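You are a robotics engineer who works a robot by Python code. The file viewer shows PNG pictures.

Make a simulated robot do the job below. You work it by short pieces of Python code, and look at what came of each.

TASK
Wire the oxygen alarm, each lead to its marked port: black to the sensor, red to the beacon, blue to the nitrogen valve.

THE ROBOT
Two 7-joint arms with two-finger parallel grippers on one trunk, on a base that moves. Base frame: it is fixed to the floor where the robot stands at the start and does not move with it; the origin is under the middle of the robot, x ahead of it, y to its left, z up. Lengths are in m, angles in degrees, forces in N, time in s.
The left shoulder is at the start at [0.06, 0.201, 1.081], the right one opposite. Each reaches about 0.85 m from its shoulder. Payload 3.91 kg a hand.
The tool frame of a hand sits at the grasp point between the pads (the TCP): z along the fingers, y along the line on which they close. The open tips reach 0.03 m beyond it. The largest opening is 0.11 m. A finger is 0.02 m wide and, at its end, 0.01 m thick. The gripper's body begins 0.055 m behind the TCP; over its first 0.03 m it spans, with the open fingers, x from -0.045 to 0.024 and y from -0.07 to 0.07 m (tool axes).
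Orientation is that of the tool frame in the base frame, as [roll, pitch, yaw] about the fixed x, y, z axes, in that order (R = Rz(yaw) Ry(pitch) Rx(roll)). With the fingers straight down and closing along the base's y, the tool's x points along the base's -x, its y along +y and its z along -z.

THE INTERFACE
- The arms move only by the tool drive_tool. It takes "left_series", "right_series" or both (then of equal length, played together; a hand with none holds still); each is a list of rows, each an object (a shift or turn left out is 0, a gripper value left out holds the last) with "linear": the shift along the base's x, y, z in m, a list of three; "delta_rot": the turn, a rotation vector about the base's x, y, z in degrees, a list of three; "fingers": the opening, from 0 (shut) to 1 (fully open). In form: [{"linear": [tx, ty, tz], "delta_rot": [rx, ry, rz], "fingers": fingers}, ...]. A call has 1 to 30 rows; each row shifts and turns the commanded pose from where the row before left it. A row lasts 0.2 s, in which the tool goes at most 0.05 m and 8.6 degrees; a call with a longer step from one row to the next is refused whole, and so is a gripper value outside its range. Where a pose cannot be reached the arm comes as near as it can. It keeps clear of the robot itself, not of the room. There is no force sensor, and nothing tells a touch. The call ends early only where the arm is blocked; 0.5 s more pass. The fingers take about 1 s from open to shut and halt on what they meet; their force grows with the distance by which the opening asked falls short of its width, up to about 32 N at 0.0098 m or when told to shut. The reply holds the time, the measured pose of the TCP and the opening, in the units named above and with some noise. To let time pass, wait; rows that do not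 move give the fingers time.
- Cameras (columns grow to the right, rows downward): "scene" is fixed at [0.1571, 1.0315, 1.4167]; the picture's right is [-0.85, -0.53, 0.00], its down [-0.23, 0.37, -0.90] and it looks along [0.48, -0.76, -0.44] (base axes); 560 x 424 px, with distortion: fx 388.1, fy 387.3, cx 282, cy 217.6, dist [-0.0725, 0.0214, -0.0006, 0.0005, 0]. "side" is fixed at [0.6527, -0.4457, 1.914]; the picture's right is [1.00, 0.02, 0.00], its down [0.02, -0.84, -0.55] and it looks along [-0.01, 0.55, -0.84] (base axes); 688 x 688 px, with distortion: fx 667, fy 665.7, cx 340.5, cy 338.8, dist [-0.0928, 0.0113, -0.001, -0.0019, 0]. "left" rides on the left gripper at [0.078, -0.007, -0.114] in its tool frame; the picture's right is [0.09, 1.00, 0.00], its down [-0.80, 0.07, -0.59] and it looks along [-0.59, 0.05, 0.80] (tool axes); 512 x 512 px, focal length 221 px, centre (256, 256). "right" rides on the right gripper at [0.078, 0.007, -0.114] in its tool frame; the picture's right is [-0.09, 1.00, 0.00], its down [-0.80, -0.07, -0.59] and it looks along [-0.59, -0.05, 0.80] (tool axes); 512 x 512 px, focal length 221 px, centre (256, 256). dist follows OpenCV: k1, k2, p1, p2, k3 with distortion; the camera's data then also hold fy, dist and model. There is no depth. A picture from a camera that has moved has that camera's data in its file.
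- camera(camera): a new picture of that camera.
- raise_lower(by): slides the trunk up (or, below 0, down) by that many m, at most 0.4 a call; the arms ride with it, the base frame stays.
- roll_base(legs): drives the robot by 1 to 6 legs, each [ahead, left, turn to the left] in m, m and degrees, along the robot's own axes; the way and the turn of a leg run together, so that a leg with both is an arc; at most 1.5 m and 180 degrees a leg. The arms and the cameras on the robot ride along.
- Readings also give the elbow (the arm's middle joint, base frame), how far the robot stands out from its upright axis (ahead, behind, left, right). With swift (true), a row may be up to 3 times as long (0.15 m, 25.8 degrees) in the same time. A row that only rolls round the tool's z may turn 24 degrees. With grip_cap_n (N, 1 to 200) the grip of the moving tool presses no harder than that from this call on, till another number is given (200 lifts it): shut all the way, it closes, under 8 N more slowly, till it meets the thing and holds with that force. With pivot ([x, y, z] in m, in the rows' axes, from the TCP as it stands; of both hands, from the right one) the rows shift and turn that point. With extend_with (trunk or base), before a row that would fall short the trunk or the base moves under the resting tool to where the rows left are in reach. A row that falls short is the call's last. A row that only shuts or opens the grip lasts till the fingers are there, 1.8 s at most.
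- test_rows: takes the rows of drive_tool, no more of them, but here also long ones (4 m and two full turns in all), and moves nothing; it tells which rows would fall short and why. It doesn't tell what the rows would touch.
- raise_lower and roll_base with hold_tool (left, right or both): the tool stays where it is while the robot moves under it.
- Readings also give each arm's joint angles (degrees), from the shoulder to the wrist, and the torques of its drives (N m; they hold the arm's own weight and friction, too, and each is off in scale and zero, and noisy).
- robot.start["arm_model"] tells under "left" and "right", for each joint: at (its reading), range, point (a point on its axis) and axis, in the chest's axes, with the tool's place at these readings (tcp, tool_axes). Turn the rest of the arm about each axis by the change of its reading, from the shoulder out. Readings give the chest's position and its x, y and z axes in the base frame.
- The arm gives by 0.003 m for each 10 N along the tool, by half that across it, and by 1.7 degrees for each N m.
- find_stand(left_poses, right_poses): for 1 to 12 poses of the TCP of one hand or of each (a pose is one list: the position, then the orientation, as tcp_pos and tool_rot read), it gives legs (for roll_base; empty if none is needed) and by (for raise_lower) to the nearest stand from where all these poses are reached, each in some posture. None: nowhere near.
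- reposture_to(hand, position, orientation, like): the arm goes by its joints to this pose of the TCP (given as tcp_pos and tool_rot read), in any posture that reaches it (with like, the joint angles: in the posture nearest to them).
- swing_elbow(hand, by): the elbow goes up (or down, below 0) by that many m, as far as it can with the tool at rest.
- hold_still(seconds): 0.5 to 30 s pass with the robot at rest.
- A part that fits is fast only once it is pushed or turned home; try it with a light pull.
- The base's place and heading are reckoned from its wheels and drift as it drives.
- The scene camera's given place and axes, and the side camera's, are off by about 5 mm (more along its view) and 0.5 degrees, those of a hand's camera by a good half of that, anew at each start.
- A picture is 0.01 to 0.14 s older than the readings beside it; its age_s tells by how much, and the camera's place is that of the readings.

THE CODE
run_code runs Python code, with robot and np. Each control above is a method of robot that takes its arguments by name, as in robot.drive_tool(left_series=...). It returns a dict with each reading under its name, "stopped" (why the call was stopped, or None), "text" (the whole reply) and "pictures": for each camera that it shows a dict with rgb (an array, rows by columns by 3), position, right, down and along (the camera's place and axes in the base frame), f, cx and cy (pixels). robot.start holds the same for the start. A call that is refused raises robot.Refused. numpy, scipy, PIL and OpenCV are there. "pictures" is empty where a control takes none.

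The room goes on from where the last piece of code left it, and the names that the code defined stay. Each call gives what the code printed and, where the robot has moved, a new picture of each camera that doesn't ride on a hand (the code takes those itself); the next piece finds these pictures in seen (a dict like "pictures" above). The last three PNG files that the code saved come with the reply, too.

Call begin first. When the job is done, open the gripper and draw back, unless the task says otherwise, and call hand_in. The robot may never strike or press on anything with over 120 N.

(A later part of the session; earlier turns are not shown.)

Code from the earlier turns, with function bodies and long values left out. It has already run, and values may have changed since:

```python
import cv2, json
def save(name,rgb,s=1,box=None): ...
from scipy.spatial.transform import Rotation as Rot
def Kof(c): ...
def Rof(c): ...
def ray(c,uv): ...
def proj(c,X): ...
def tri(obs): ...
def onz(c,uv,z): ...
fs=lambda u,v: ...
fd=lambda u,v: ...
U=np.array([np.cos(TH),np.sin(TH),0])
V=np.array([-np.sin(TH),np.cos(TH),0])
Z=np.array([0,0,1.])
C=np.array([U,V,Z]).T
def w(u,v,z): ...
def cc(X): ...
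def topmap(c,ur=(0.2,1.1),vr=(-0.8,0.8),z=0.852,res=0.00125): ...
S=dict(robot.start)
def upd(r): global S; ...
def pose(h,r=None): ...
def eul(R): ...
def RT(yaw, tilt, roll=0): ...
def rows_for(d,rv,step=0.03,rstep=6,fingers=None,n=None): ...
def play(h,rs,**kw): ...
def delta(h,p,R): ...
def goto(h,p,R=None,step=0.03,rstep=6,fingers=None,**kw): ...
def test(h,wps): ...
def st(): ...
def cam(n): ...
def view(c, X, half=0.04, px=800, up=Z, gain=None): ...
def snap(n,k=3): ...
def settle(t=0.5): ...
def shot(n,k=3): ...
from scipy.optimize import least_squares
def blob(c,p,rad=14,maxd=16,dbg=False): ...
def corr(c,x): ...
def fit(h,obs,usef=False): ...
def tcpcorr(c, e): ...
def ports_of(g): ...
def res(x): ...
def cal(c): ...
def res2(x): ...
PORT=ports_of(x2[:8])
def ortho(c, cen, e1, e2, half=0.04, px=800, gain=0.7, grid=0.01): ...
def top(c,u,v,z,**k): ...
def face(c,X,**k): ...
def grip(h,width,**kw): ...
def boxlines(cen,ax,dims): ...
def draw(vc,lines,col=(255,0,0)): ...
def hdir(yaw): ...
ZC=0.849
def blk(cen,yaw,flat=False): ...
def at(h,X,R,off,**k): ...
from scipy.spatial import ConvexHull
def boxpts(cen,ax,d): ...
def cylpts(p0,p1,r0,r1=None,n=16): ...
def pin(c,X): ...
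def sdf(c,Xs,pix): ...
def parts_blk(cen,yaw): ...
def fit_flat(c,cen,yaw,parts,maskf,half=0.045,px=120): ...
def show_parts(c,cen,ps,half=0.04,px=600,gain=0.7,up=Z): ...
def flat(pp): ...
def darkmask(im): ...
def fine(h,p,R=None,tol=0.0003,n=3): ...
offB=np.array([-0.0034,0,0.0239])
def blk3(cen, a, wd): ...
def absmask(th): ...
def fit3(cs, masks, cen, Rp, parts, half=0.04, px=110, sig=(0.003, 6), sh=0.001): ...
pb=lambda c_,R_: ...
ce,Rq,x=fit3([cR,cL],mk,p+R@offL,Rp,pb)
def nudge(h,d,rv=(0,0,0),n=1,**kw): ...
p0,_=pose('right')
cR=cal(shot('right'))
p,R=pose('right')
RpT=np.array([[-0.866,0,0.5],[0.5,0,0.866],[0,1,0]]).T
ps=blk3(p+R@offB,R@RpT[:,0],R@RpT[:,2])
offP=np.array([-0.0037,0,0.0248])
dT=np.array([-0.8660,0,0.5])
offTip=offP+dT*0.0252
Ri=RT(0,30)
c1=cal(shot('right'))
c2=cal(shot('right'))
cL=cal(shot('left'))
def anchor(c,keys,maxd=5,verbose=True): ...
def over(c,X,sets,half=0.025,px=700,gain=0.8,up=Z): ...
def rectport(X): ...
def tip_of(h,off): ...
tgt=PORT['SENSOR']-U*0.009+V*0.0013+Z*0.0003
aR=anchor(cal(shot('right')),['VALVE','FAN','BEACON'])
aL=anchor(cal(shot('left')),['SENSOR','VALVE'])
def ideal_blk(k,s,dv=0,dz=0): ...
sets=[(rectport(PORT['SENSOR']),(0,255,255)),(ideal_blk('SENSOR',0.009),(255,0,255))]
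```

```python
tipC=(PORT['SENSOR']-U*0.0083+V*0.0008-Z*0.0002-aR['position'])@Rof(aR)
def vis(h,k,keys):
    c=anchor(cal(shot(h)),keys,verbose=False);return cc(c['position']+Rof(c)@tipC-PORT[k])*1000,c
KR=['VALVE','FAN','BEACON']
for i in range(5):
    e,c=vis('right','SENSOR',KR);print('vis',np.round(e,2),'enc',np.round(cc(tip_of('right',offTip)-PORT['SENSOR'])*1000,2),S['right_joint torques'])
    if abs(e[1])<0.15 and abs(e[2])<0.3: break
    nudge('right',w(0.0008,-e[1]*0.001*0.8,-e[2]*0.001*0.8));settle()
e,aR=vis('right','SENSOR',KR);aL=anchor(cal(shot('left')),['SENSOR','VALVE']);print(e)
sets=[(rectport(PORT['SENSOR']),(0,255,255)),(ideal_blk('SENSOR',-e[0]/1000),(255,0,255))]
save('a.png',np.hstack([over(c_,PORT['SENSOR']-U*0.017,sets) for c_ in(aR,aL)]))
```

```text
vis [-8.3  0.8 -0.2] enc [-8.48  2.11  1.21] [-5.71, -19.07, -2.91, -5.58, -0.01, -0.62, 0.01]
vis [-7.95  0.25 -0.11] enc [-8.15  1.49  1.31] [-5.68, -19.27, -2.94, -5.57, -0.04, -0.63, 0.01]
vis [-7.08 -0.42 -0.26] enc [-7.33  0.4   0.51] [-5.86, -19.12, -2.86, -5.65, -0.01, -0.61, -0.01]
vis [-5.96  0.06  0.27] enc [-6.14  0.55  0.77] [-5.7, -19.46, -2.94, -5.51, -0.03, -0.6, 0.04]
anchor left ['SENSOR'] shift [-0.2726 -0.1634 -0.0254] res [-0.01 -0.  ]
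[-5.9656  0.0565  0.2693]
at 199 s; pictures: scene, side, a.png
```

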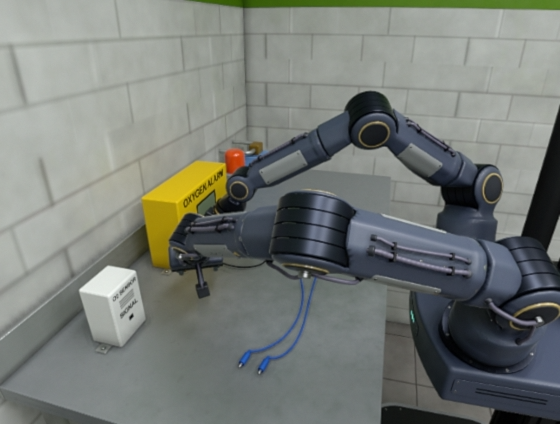

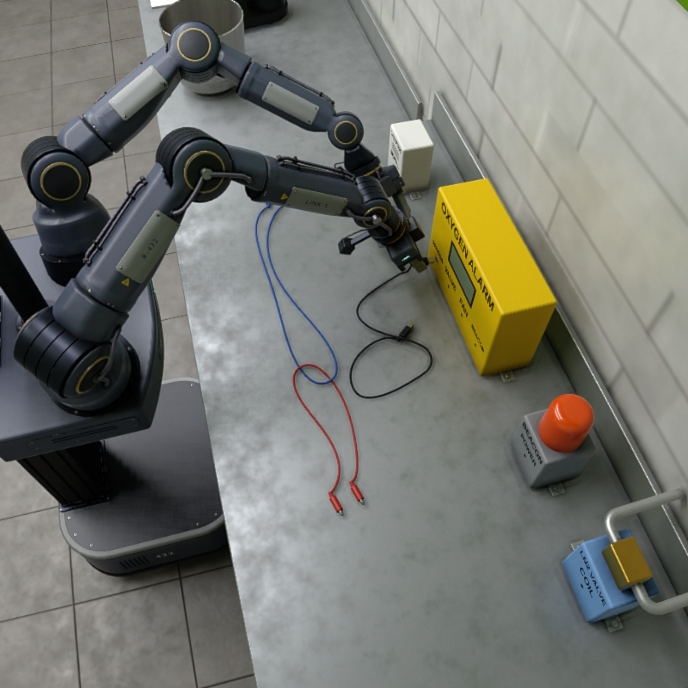

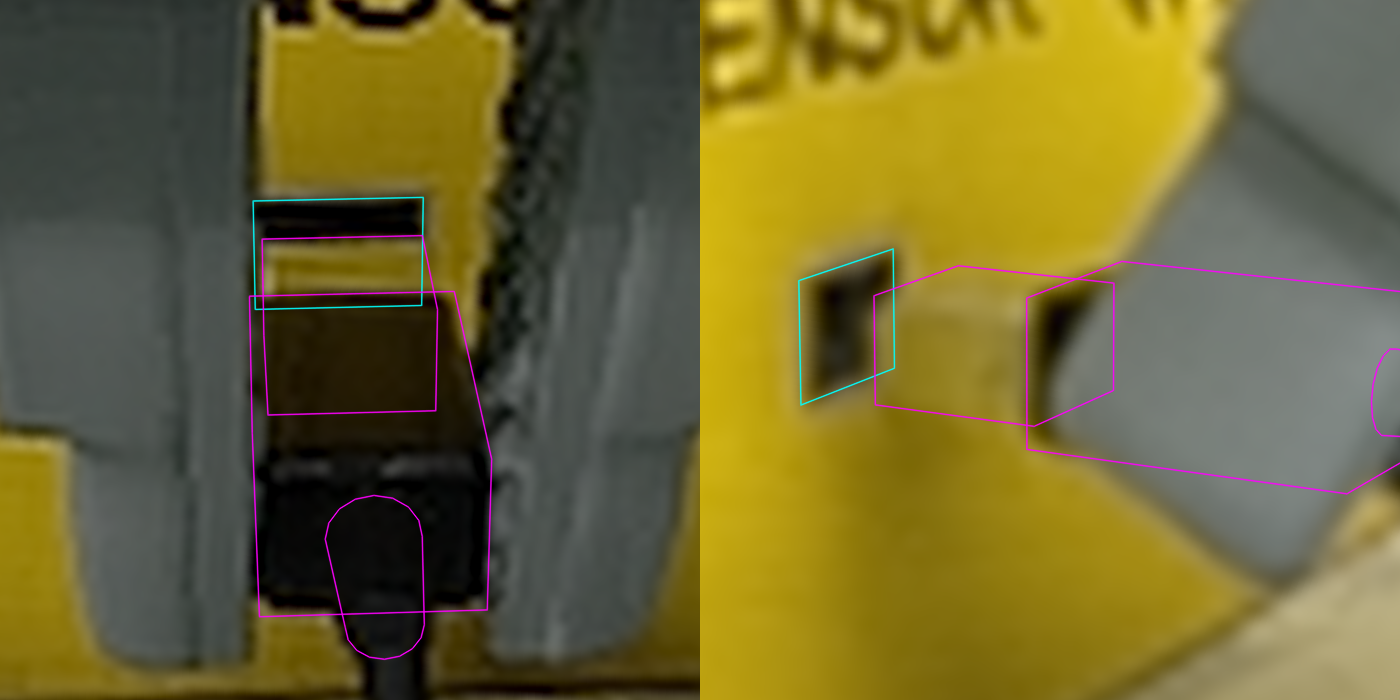

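```python
AM=robot.start['arm_model']
def jac(h,r=None):
    r=r or S;m=AM[h];q=np.radians(np.array(r[h+'_joint angles'])-m['at'])
    Rc=np.array(r['chest axes']).T;T_=np.eye(3);t=np.zeros(3);ps=[];axs=[]
    for i in range(7):
        a=T_@np.array(m['axis'][i]);p=T_@np.array(m['point'][i])+t;ps.append(p);axs.append(a)
        dR=Rot.from_rotvec(a*q[i]).as_matrix();T_=dR@T_;t=dR@(t-p)+p
    e=T_@np.array(m['tcp'])+t+T_@np.array(m['tool_axes'][2])*0.025
    return C.T@Rc@np.array([np.cross(a,e-p) for a,p in zip(axs,ps)]).T
def force(h,t0):
    J=jac(h);dt=np.array(S[h+'_joint torques'])-t0;W=1/np.array([.5,.5,.4,.4,.1,.1,.1])
    return np.linalg.lstsq(J.T*W[:,None],dt*W,rcond=None)[0]
t0=np.array(S['right_joint torques']);cmd=e[0]
for i in range(9):
    g_=0.6 if e[0]<1 else 0
    nudge('right',w(0.0013,-e[1]*0.001*g_,-e[2]*0.001*g_));cmd+=1.3;settle()
    e,aR=vis('right','SENSOR',KR);F=force('right',t0)
    print('cmd',round(cmd,1),'vis',np.round(e,2),'enc',np.round(cc(tip_of('right',offTip)-PORT['SENSOR'])*1000,2),'F',np.round(F,1))
    if cmd-e[0]>2 or F[0]>8: break
aL=anchor(cal(shot('left')),['VALVE'])
sets=[(rectport(PORT['SENSOR']),(0,255,255)),(ideal_blk('SENSOR',-e[0]/1000),(255,0,255))]
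save('a.png',np.hstack([over(c_,PORT['SENSOR']-U*0.01,sets) for c_ in(aR,aL)]))
```

```text
cmd -4.7 vis [-4.62 -0.27  0.35] enc [-4.41 -0.29  1.57] F [-0.1  0.4  0.1]
cmd -3.4 vis [-3.34 -0.57 -0.73] enc [-2.59  0.56 -0.26] F [-0.3  0.1  0.5]
cmd -2.1 vis [-2.35  0.18  0.54] enc [-2.82  1.88  1.24] F [-0.1  0.1  0.1]
cmd -0.8 vis [-0.56 -0.31 -0.72] enc [-0.11  1.16  0.64] F [-0.3  0.3  0.4]
cmd 0.5 vis [ 0.    0.55 -0.45] enc [0.49 1.08 0.44] F [-0.3  0.1  0.6]
cmd 1.8 vis [1.35 0.18 0.26] enc [1.11 0.47 0.37] F [ 0.2 -0.2  1. ]
cmd 3.1 vis [2.4  0.03 0.29] enc [2.51 1.29 1.87] F [ 2.4 -0.2  0.5]
cmd 4.4 vis [ 3.69 -0.02  0.19] enc [4.14 0.58 1.7 ] F [4.1 0.4 0.7]
cmd 5.7 vis [5.17 0.12 0.36] enc [4.76 1.07 2.67] F [2.6 0.4 1.2]
anchor left ['VALVE'] shift [-2.9563 -1.5189  0.4723] res [-0.11  0.01]
at 209 s; pictures: scene, side, a.png
```

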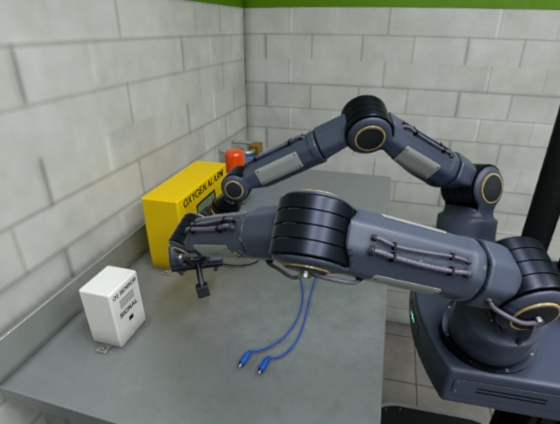

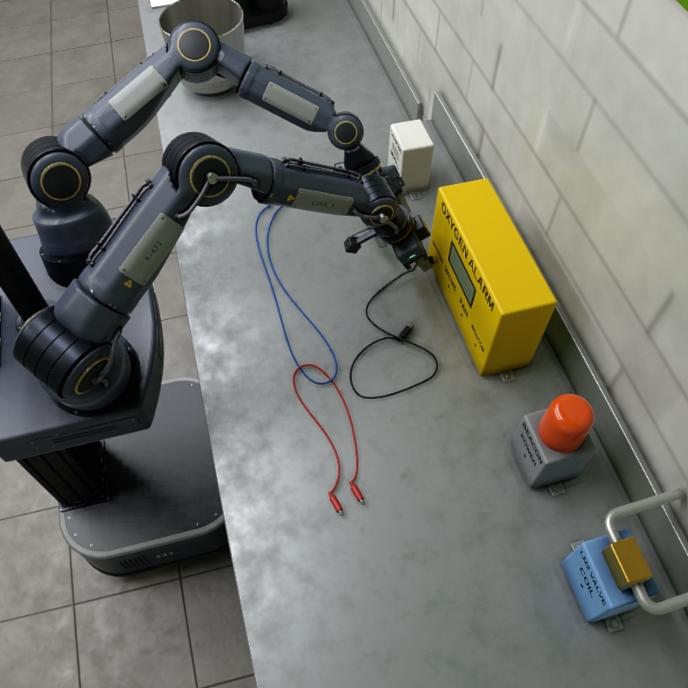

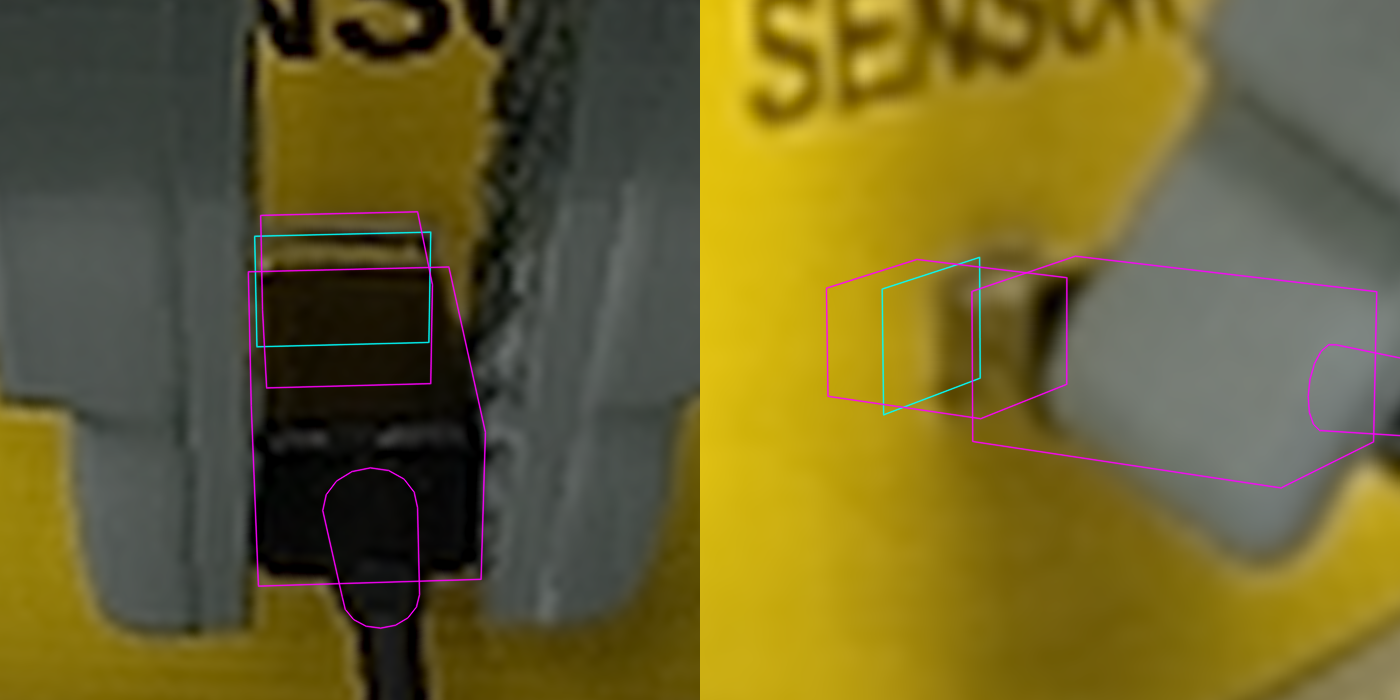

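```python
for i in range(14):
    nudge('right',w(0.001,0,0));cmd+=1.0
    e,aR=vis('right','SENSOR',KR);F=force('right',t0)
    print('cmd',round(cmd,1),'vis',np.round(e,2),'enc',np.round(cc(tip_of('right',offTip)-PORT['SENSOR'])*1000,2),'F',np.round(F,1))
    if F[0]>18: break
aL=cal(shot('left'))
sets=[(rectport(PORT['SENSOR']),(0,255,255)),(ideal_blk('SENSOR',-e[0]/1000),(255,0,255))]
save('a.png',np.hstack([over(c_,PORT['SENSOR']-U*0.01,sets) for c_ in(aR,aL)]))
```

```text
cmd 6.7 vis [5.59 0.08 0.34] enc [5.14 1.11 2.6 ] F [3.4 0.1 0.9]
cmd 7.7 vis [6.06 0.19 0.34] enc [6.   0.63 1.03] F [5.1 0.2 0.8]
cmd 8.7 vis [6.16 0.18 0.33] enc [6.13 0.7  1.03] F [6.5 0.4 0.2]
cmd 9.7 vis [7.07 0.07 0.23] enc [6.21 0.95 2.15] F [7.7 0.8 0.6]
cmd 10.7 vis [7.16 0.06 0.22] enc [6.39 0.99 2.08] F [8.8 1.1 0.2]
cmd 11.7 vis [7.7  0.16 0.21] enc [7.88 1.98 0.94] F [10.2  1.3  0.4]
cmd 12.7 vis [9.66 0.09 0.17] enc [9.87 1.93 1.74] F [10.4  2.1 -0.8]
cmd 13.7 vis [10.68  0.35  0.34] enc [10.99  0.56  1.78] F [9.3 1.4 0.3]
cmd 14.7 vis [12.27  0.25  0.21] enc [13.06  0.26  1.75] F [ 9.4  1.3 -0. ]
cmd 15.7 vis [12.28  0.25  0.21] enc [13.06  0.26  1.75] F [9.3 0.9 0.3]
cmd 16.7 vis [12.37  0.24  0.17] enc [13.08  0.18  1.54] F [12.5  1.1 -0.4]
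cmd 17.7 vis [12.26  0.28  0.37] enc [13.14  0.15  1.57] F [15.7  0.4 -1. ]
cmd 18.7 vis [12.35  0.28  0.17] enc [13.14  0.22  1.67] F [17.7  0.9 -1.8]
cmd 19.7 vis [12.43  0.25  0.12] enc [13.24  0.06  1.67] F [20.1  1.4 -2.3]
at 214 s; pictures: scene, side, a.png
```

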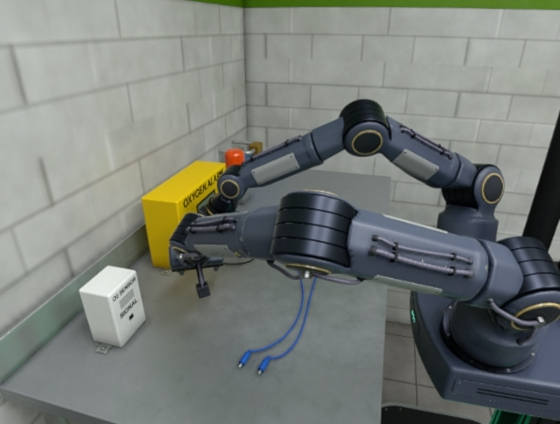

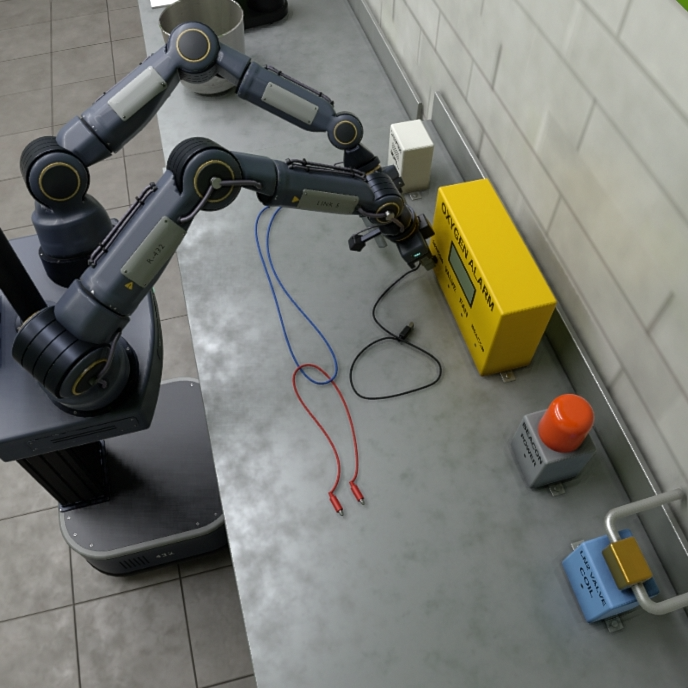

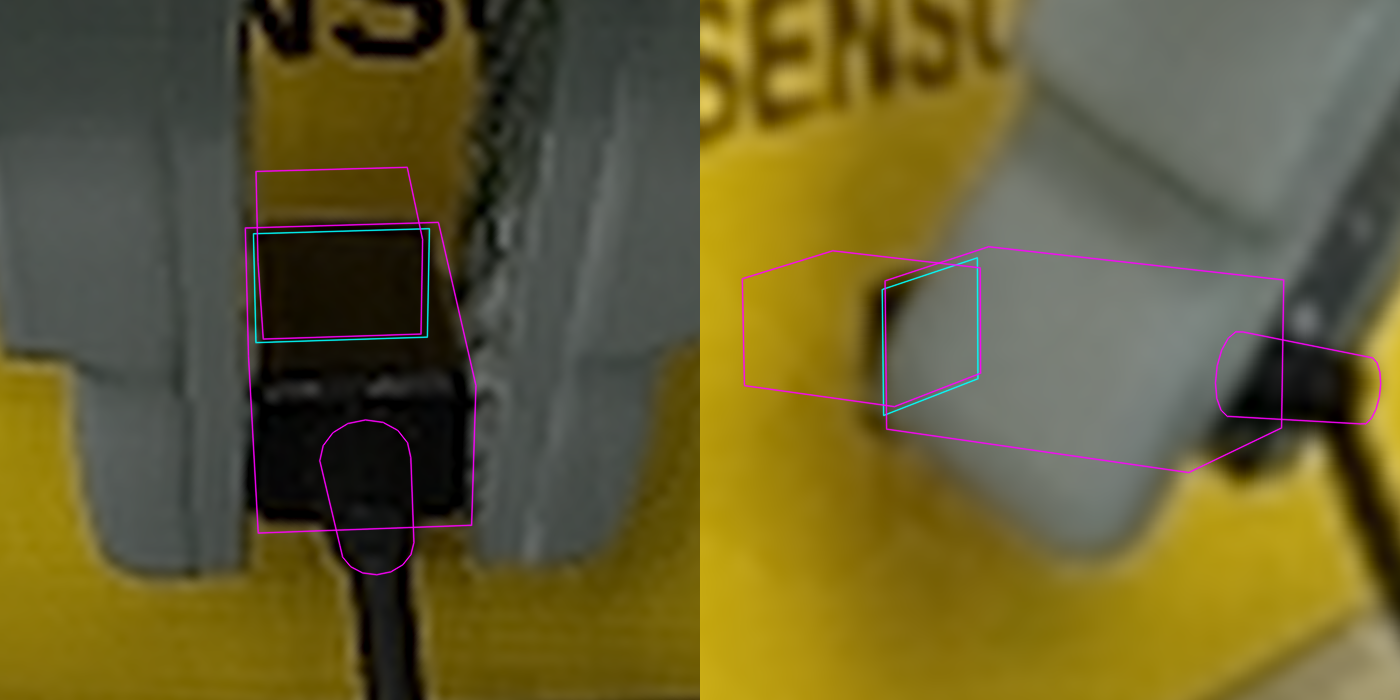

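```python
def step_log(h,k,keys,du):
    global cmd
    nudge(h,U*du*0.001);cmd+=du
    e,a=vis(h,k,keys);F=force(h,t0)
    print('cmd',round(cmd,1),'vis',np.round(e,2),'F',np.round(F,1));return e,F
e,F=step_log('right','SENSOR',KR,-4)
for i in range(8):
    e,F=step_log('right','SENSOR',KR,-1.0)
    if F[0]<-3.5 or e[0]<11.6: break
for i in range(8):
    e,F=step_log('right','SENSOR',KR,2.0)
    if F[0]>13: break
while F[0]>3: e,F=step_log('right','SENSOR',KR,-1.5)
grip('right',0.028);settle()
aR=anchor(cal(shot('right')),KR)
p,R=pose('right');goto('right',p+w(-0.015,0,0.03),None,step=0.008);settle()
aR2=anchor(cal(shot('right')),KR);aL=cal(shot('left'))
sets=[(ideal_blk('SENSOR',-0.013)[:2],(255,0,255))]
save('a.png',np.hstack([over(c_,PORT['SENSOR']-U*0.01,sets,px=500) for c_ in(aR,aR2,aL)]))
```

```text
cmd 15.7 vis [12.67  0.06  0.14] F [13.1  1.5  0. ]
cmd 14.7 vis [12.58  0.1   0.04] F [9.7 1.1 0.9]
cmd 13.7 vis [12.48  0.19  0.2 ] F [6.5 0.4 1.5]
cmd 12.7 vis [12.18  0.32  0.41] F [0.3 0.4 2.7]
cmd 11.7 vis [12.41  0.23  0.18] F [-2.2  0.6  2.7]
cmd 10.7 vis [12.06  0.37  0.51] F [-5.2  0.3  2.9]
cmd 12.7 vis [12.15  0.34  0.42] F [-0.4  0.7  0.6]
cmd 14.7 vis [12.21  0.28  0.26] F [ 5.   0.6 -0.5]
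cmd 16.7 vis [12.68  0.04  0.1 ] F [10.8  1.4 -1.3]
cmd 18.7 vis [12.45  0.21  0.19] F [16.3  1.2 -2.4]
cmd 17.2 vis [12.51  0.19  0.18] F [13.9  2.  -2. ]
cmd 15.7 vis [12.25  0.27  0.23] F [ 8.3  1.3 -0.1]
cmd 14.2 vis [12.58  0.11  0.18] F [5.2 0.7 0.4]
cmd 12.7 vis [12.56  0.14  0.19] F [1.3 1.1 1. ]
anchor right ['VALVE', 'FAN'] shift [ 0.3145 -0.2039 -1.2331] res [-0.05 -0.03  0.04  0.01]
anchor right ['VALVE', 'FAN', 'BEACON'] shift [-0.4069 -0.9579 -0.7621] res [-0.02 -0.03 -0.03  0.    0.03  0.01]
at 223 s; pictures: scene, side, a.png
```

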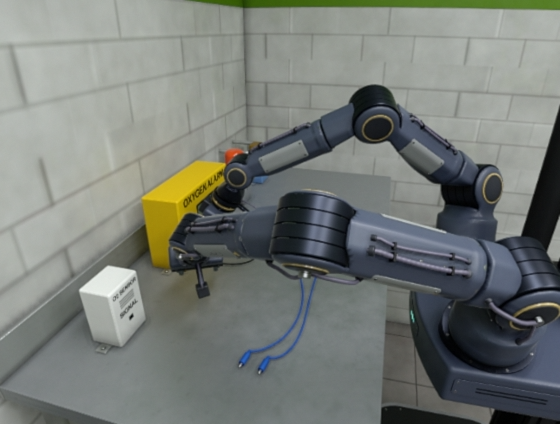

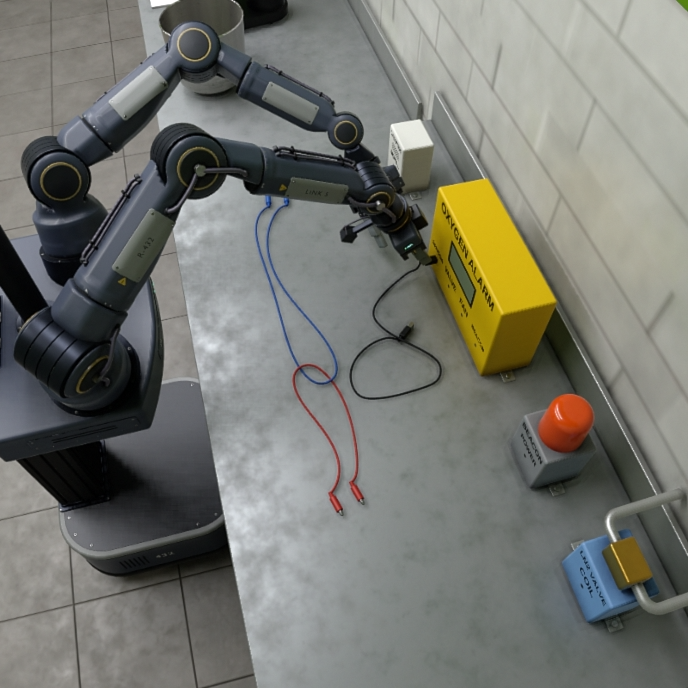

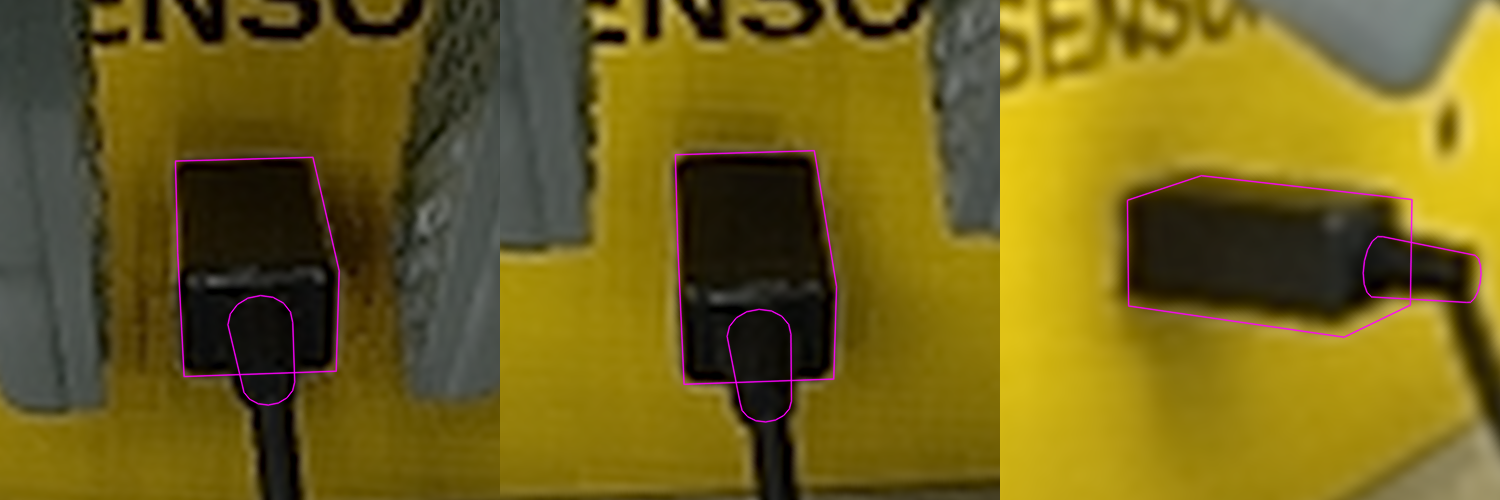

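```python
goto('left',w(0.79,0.32,0.98),RT(-45,35))
goto('left',w(0.70,0.42,1.03),RT(0,25),fingers=0.03/0.11)
goto('right',w(0.79,0.13,0.99),RT(0,20))
goto('right',w(0.82,0.03,0.97),RT(0,5),fingers=1);settle()
c=cal(shot('right'))
save('a.png',top(c,0.78,0.03,0.856,half=0.16,px=960,grid=0.02))
```

```text
goto residual left [ 0.0015  0.0023 -0.0012] [ 0.3185 -0.1123  0.1263]
at 230 s; pictures: scene, side, a.png
```

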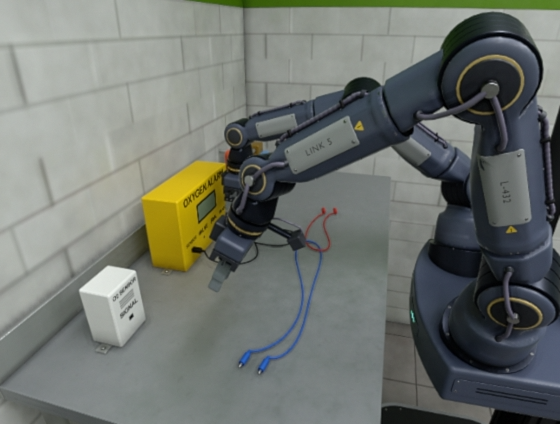

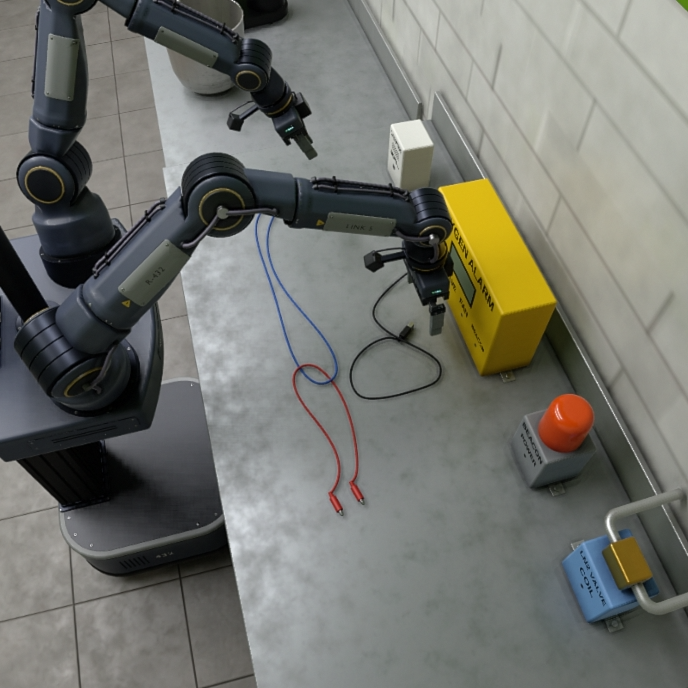

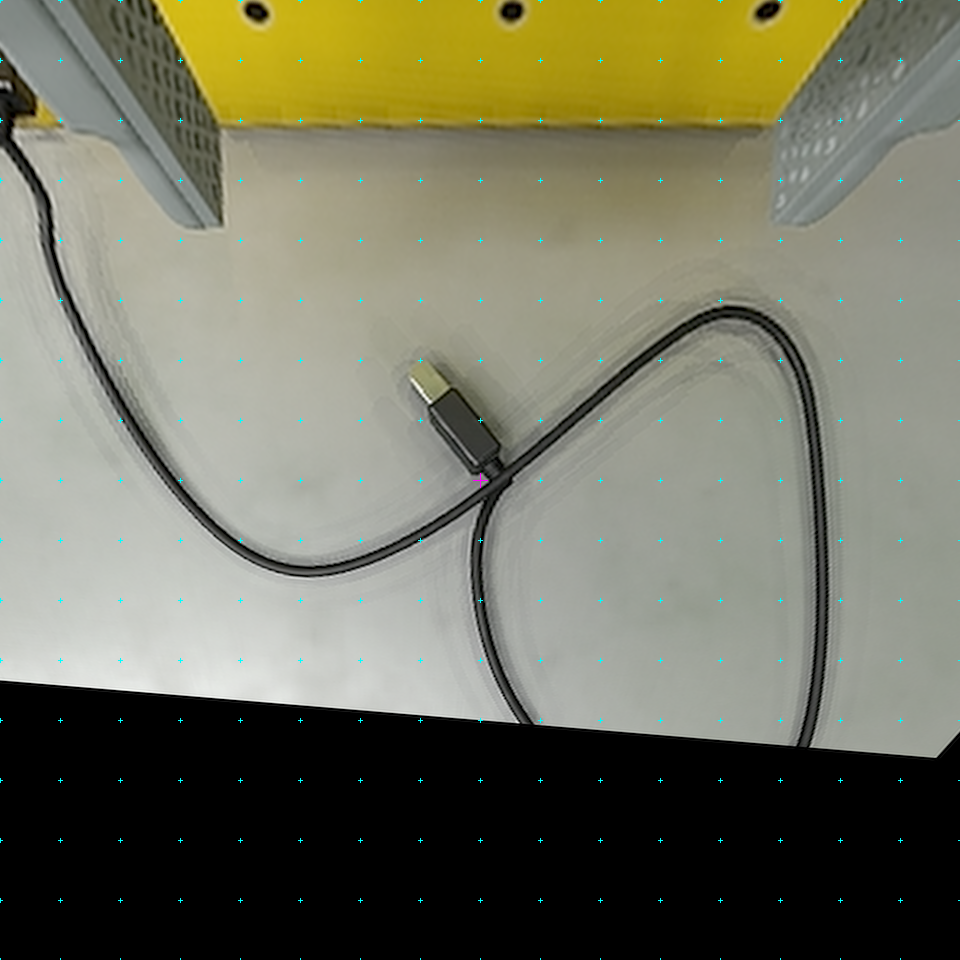

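```python
Rg=RT(-66,0);o3=np.array([0,0,0.03]);G=w(0.757,0.062,ZC+0.002)
at('right',G+Z*0.06,RT(-30,5),o3,fingers=0.02/0.11)
at('right',G+Z*0.03,Rg,o3);at('right',G,Rg,o3,step=0.006);settle()
c=cal(shot('right'));im1=view(c,G,0.05,600,gain=0.7)['rgb']
grip('right',0,grip_cap_n=10);print(S['right_grip_width'])
at('right',G+Z*0.035,Rg,o3,step=0.008);settle()
c=cal(shot('right'));im2=view(c,G+Z*0.02,0.08,600,gain=0.7)['rgb']
save('a.png',np.hstack([im1,im2]));st()
```

```text
0.0032
left uvz [0.6984 0.4173 1.0292] z [ 0.4194 -0.0052 -0.9078] y [ 0.0022  1.     -0.0048] grip 0.0298 q [-13.6, 22.8, -10.8, 102.6, -28.9, 33.8, 20.9] elbow [0.3548 0.4844 1.3836]
right uvz [0.7573 0.0631 0.9156] z [ 0.0034  0.0053 -1.    ] y [0.9135 0.4067 0.0052] grip 0.0038 q [-35.3, 67.4, -56.7, 71.1, 35.3, 62.8, 52.1] elbow [0.4814 0.1286 1.2654]
t 238.9 base [0.103, 0.2434, 17.1] trunk [-0.525, 0.065] out [0.648, 0.287, 0.343, 0.297]
at 239 s; pictures: scene, side, a.png
```

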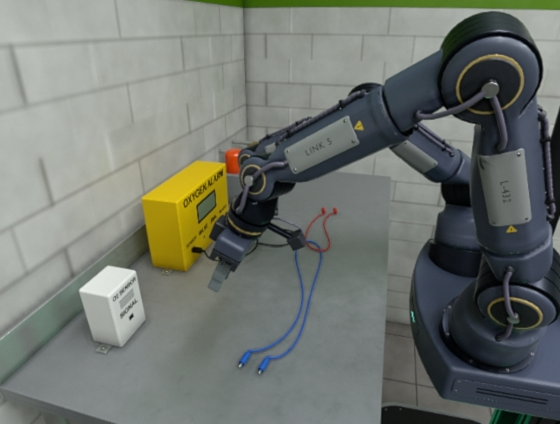

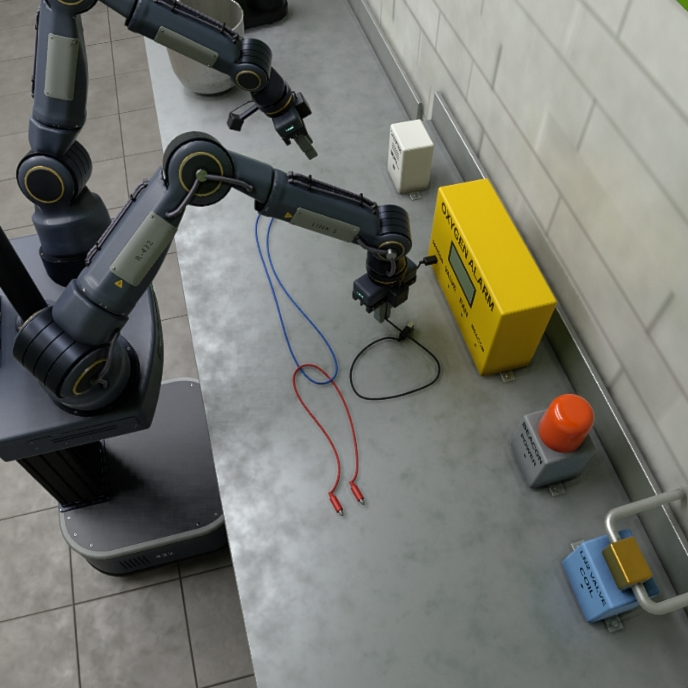

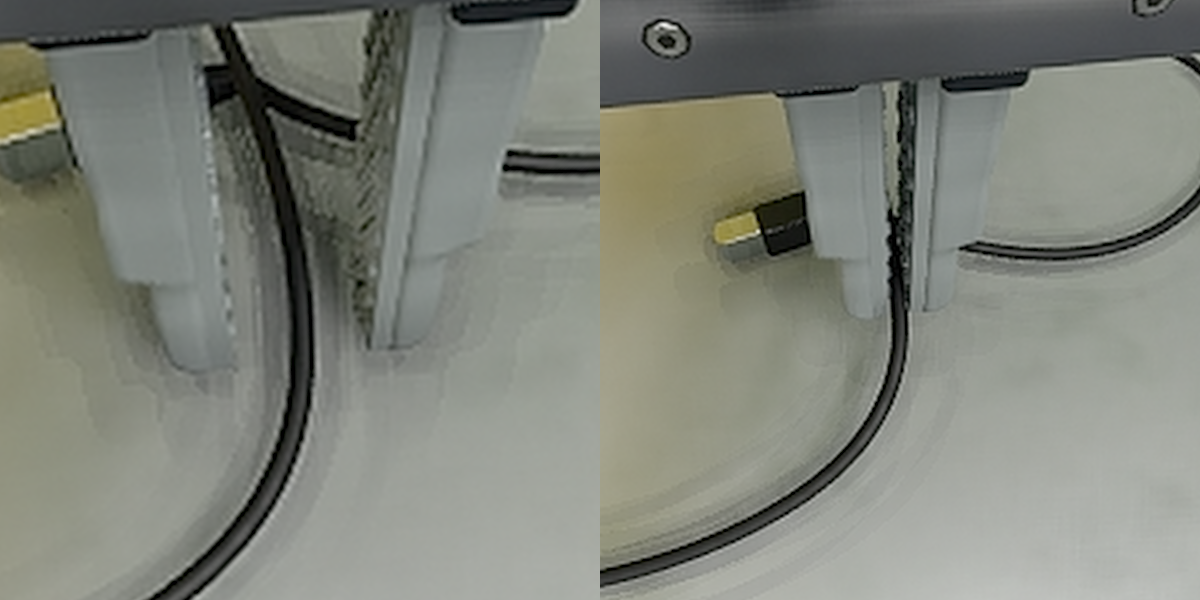

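```python
Rg=RT(-88,0,25)
at('right',w(0.85,0.015,ZC+0.035),Rg,o3,step=0.012,rstep=4)
at('right',w(0.855,0.01,ZC+0.012),Rg,o3,step=0.008);settle()
cs=cam('scene');cd=cam('side');c=cal(shot('right'))
save('a.png',c['rgb'][:330],2)
```

```text
at 243 s; pictures: scene, side, a.png
```

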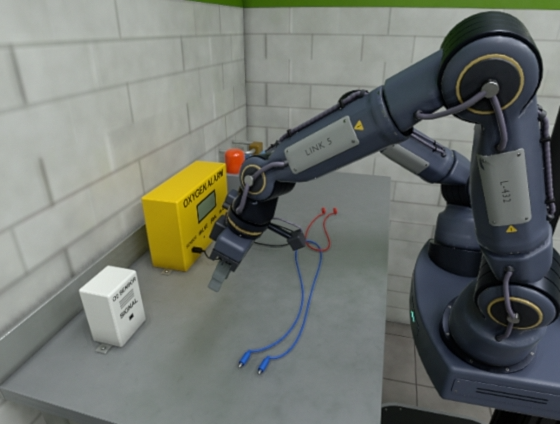

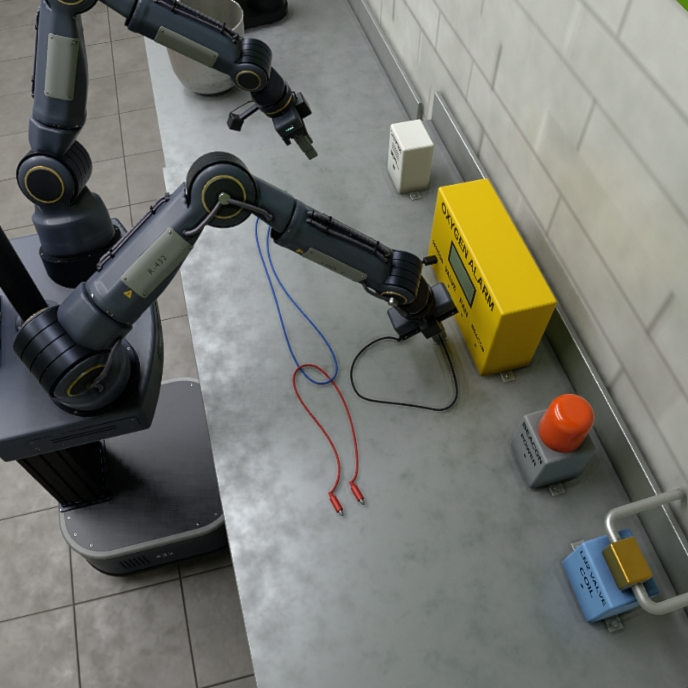

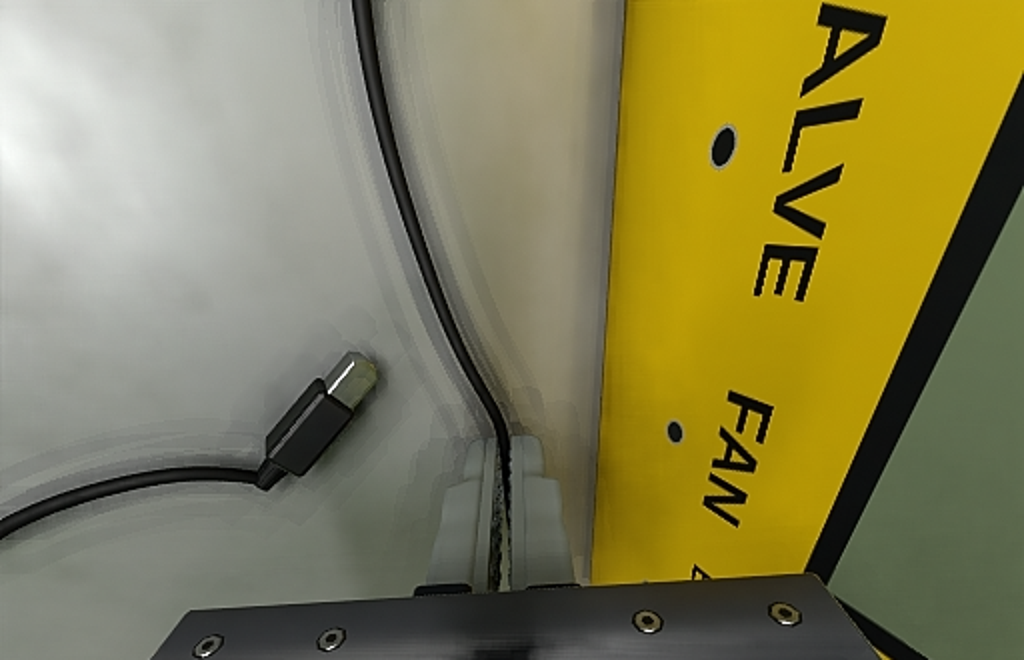

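```python
at('right',w(0.857,0.01,ZC+0.007),Rg,o3,step=0.004)
grip('right',0.016)
at('right',w(0.835,0.01,ZC+0.06),Rg,o3,step=0.015)
at('right',w(0.79,0.03,ZC+0.09),RT(-20,5),o3,fingers=0.026/0.11)
at('right',w(0.805,0.045,ZC+0.06),RT(38,5),o3);settle()
c=cal(shot('right'));cen,yaw=fit_flat(c,w(0.796,0.035,ZC+0.00725),38,parts_blk,darkmask);print(cc(cen),yaw)
save('a.png',np.hstack([show_parts(c,cen,flat(parts_blk(cen,yaw))),top(c,0.8,0.04,0.856,half=0.06,px=600)]))
```

```text
goto residual right [ 0.0024 -0.0012  0.0018] [ 0.1607 -0.4735  0.3   ]
[0.7987 0.034  0.8562] 38.09799294401981
at 251 s; pictures: scene, side, a.png
```

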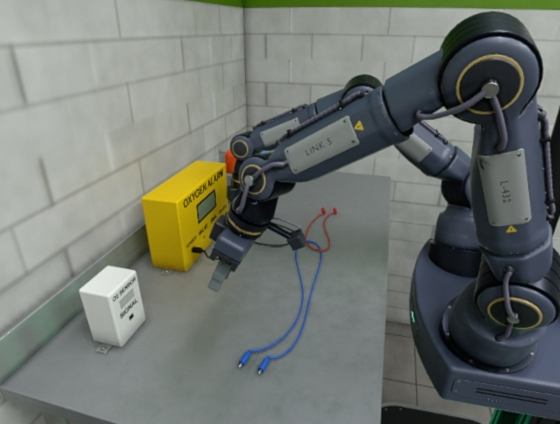

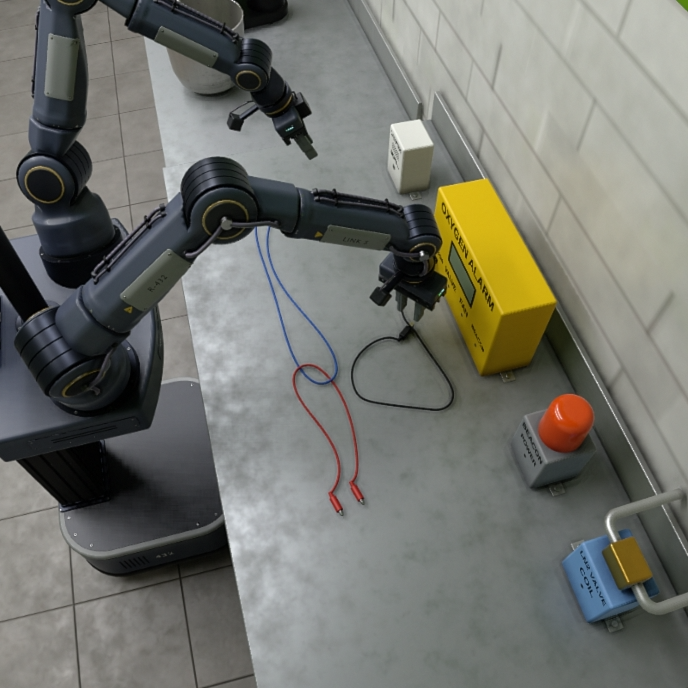

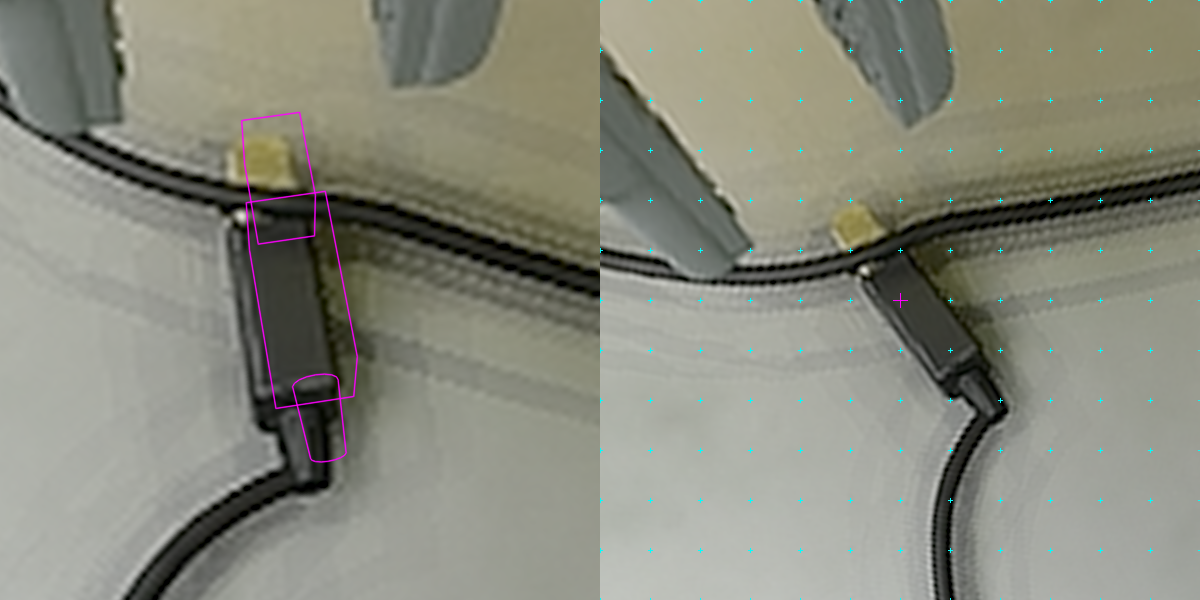

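```python
cen=w(0.7945,0.0345,ZC+0.00725);yaw=37;a=hdir(yaw);Rg=RT(yaw,8);off=np.array([0,0,0.027])
G=cen-a*0.007
at('right',G+Z*0.02,Rg,off,fingers=0.024/0.11);at('right',G,Rg,off,step=0.005);settle()
c=cal(shot('right'));im1=view(c,G,0.05,600,gain=0.7)['rgb']
grip('right',0,grip_cap_n=20);settle();print(S['right_grip_width'])
at('right',G-a*0.04+Z*0.002,Rg,off,step=0.005);settle()
c=cal(shot('right'));im2=view(c,G,0.05,600,gain=0.7)['rgb']
save('a.png',np.hstack([im1,im2]))
```

```text
0.0112
at 260 s; pictures: scene, side, a.png
```

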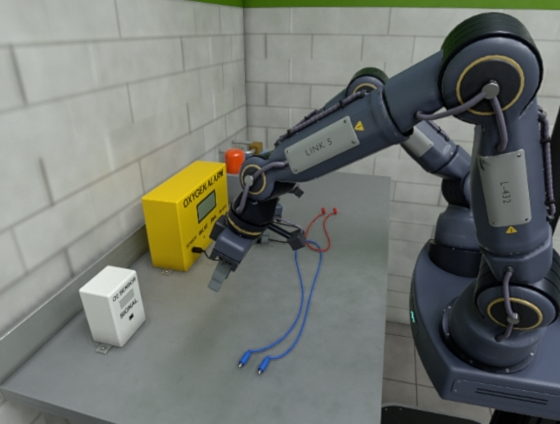

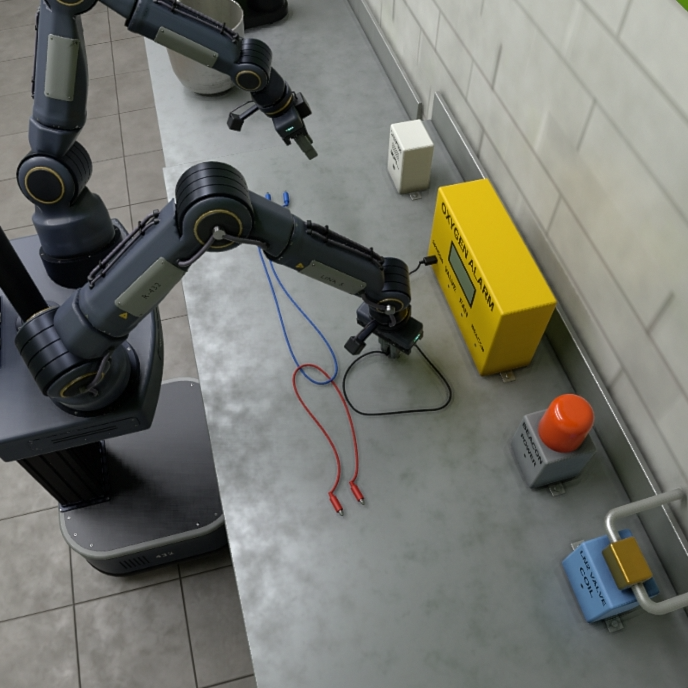

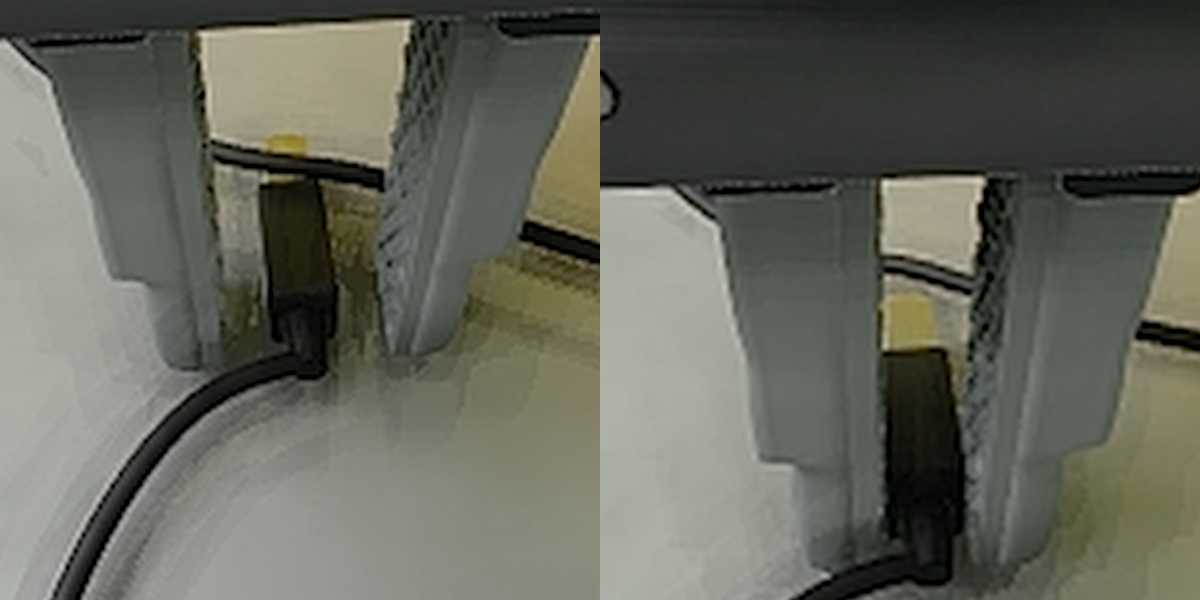

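```python
at('right',w(0.73,0.03,ZC+0.02),RT(55,8),off,step=0.01)
at('right',w(0.72,0.15,ZC+0.03),RT(70,8),off,step=0.015)
goto('left',w(0.68,0.55,1.08),RT(0,25))
at('right',w(0.74,0.28,ZC+0.03),RT(55,8),off,step=0.015)
T=w(0.755,0.37,ZC+0.00725);Rg=RT(35,8)
at('right',T+Z*0.02,Rg,off,step=0.015);at('right',T+Z*0.0005,Rg,off,step=0.005)
grip('right',0.026);at('right',T+Z*0.07,Rg,off,step=0.015)
goto('right',w(0.70,0.08,1.02),RT(10,25))
goto('left',w(0.68,0.38,1.05),RT(0,20))
settle();save('a.png',topmap(cam('side'),ur=(0.45,1.0),vr=(-0.4,0.6),res=0.001));st()
```

```text
goto residual right [ 0.0028 -0.001  -0.0009] [0.2493 0.4394 0.1692]
left uvz [0.681  0.3818 1.0498] z [ 0.3404  0.0023 -0.9403] y [-0.0023  1.      0.0016] grip 0.0298 q [-17.6, 22.1, -7.5, 100.6, -28.8, 44.1, 25.8] elbow [0.3472 0.475  1.3898]
right uvz [0.6993 0.0805 1.02  ] z [ 0.4157  0.0763 -0.9063] y [-0.1805  0.9836 -0.    ] grip 0.0264 q [-50.2, 36.9, -48.8, 102.5, 15.5, 29.4, -13.5] elbow [0.3574 0.0541 1.386 ]
t 277.3 base [0.103, 0.2434, 17.1] trunk [-0.525, 0.065] out [0.555, 0.287, 0.338, 0.298]
at 277 s; pictures: scene, side, a.png
```

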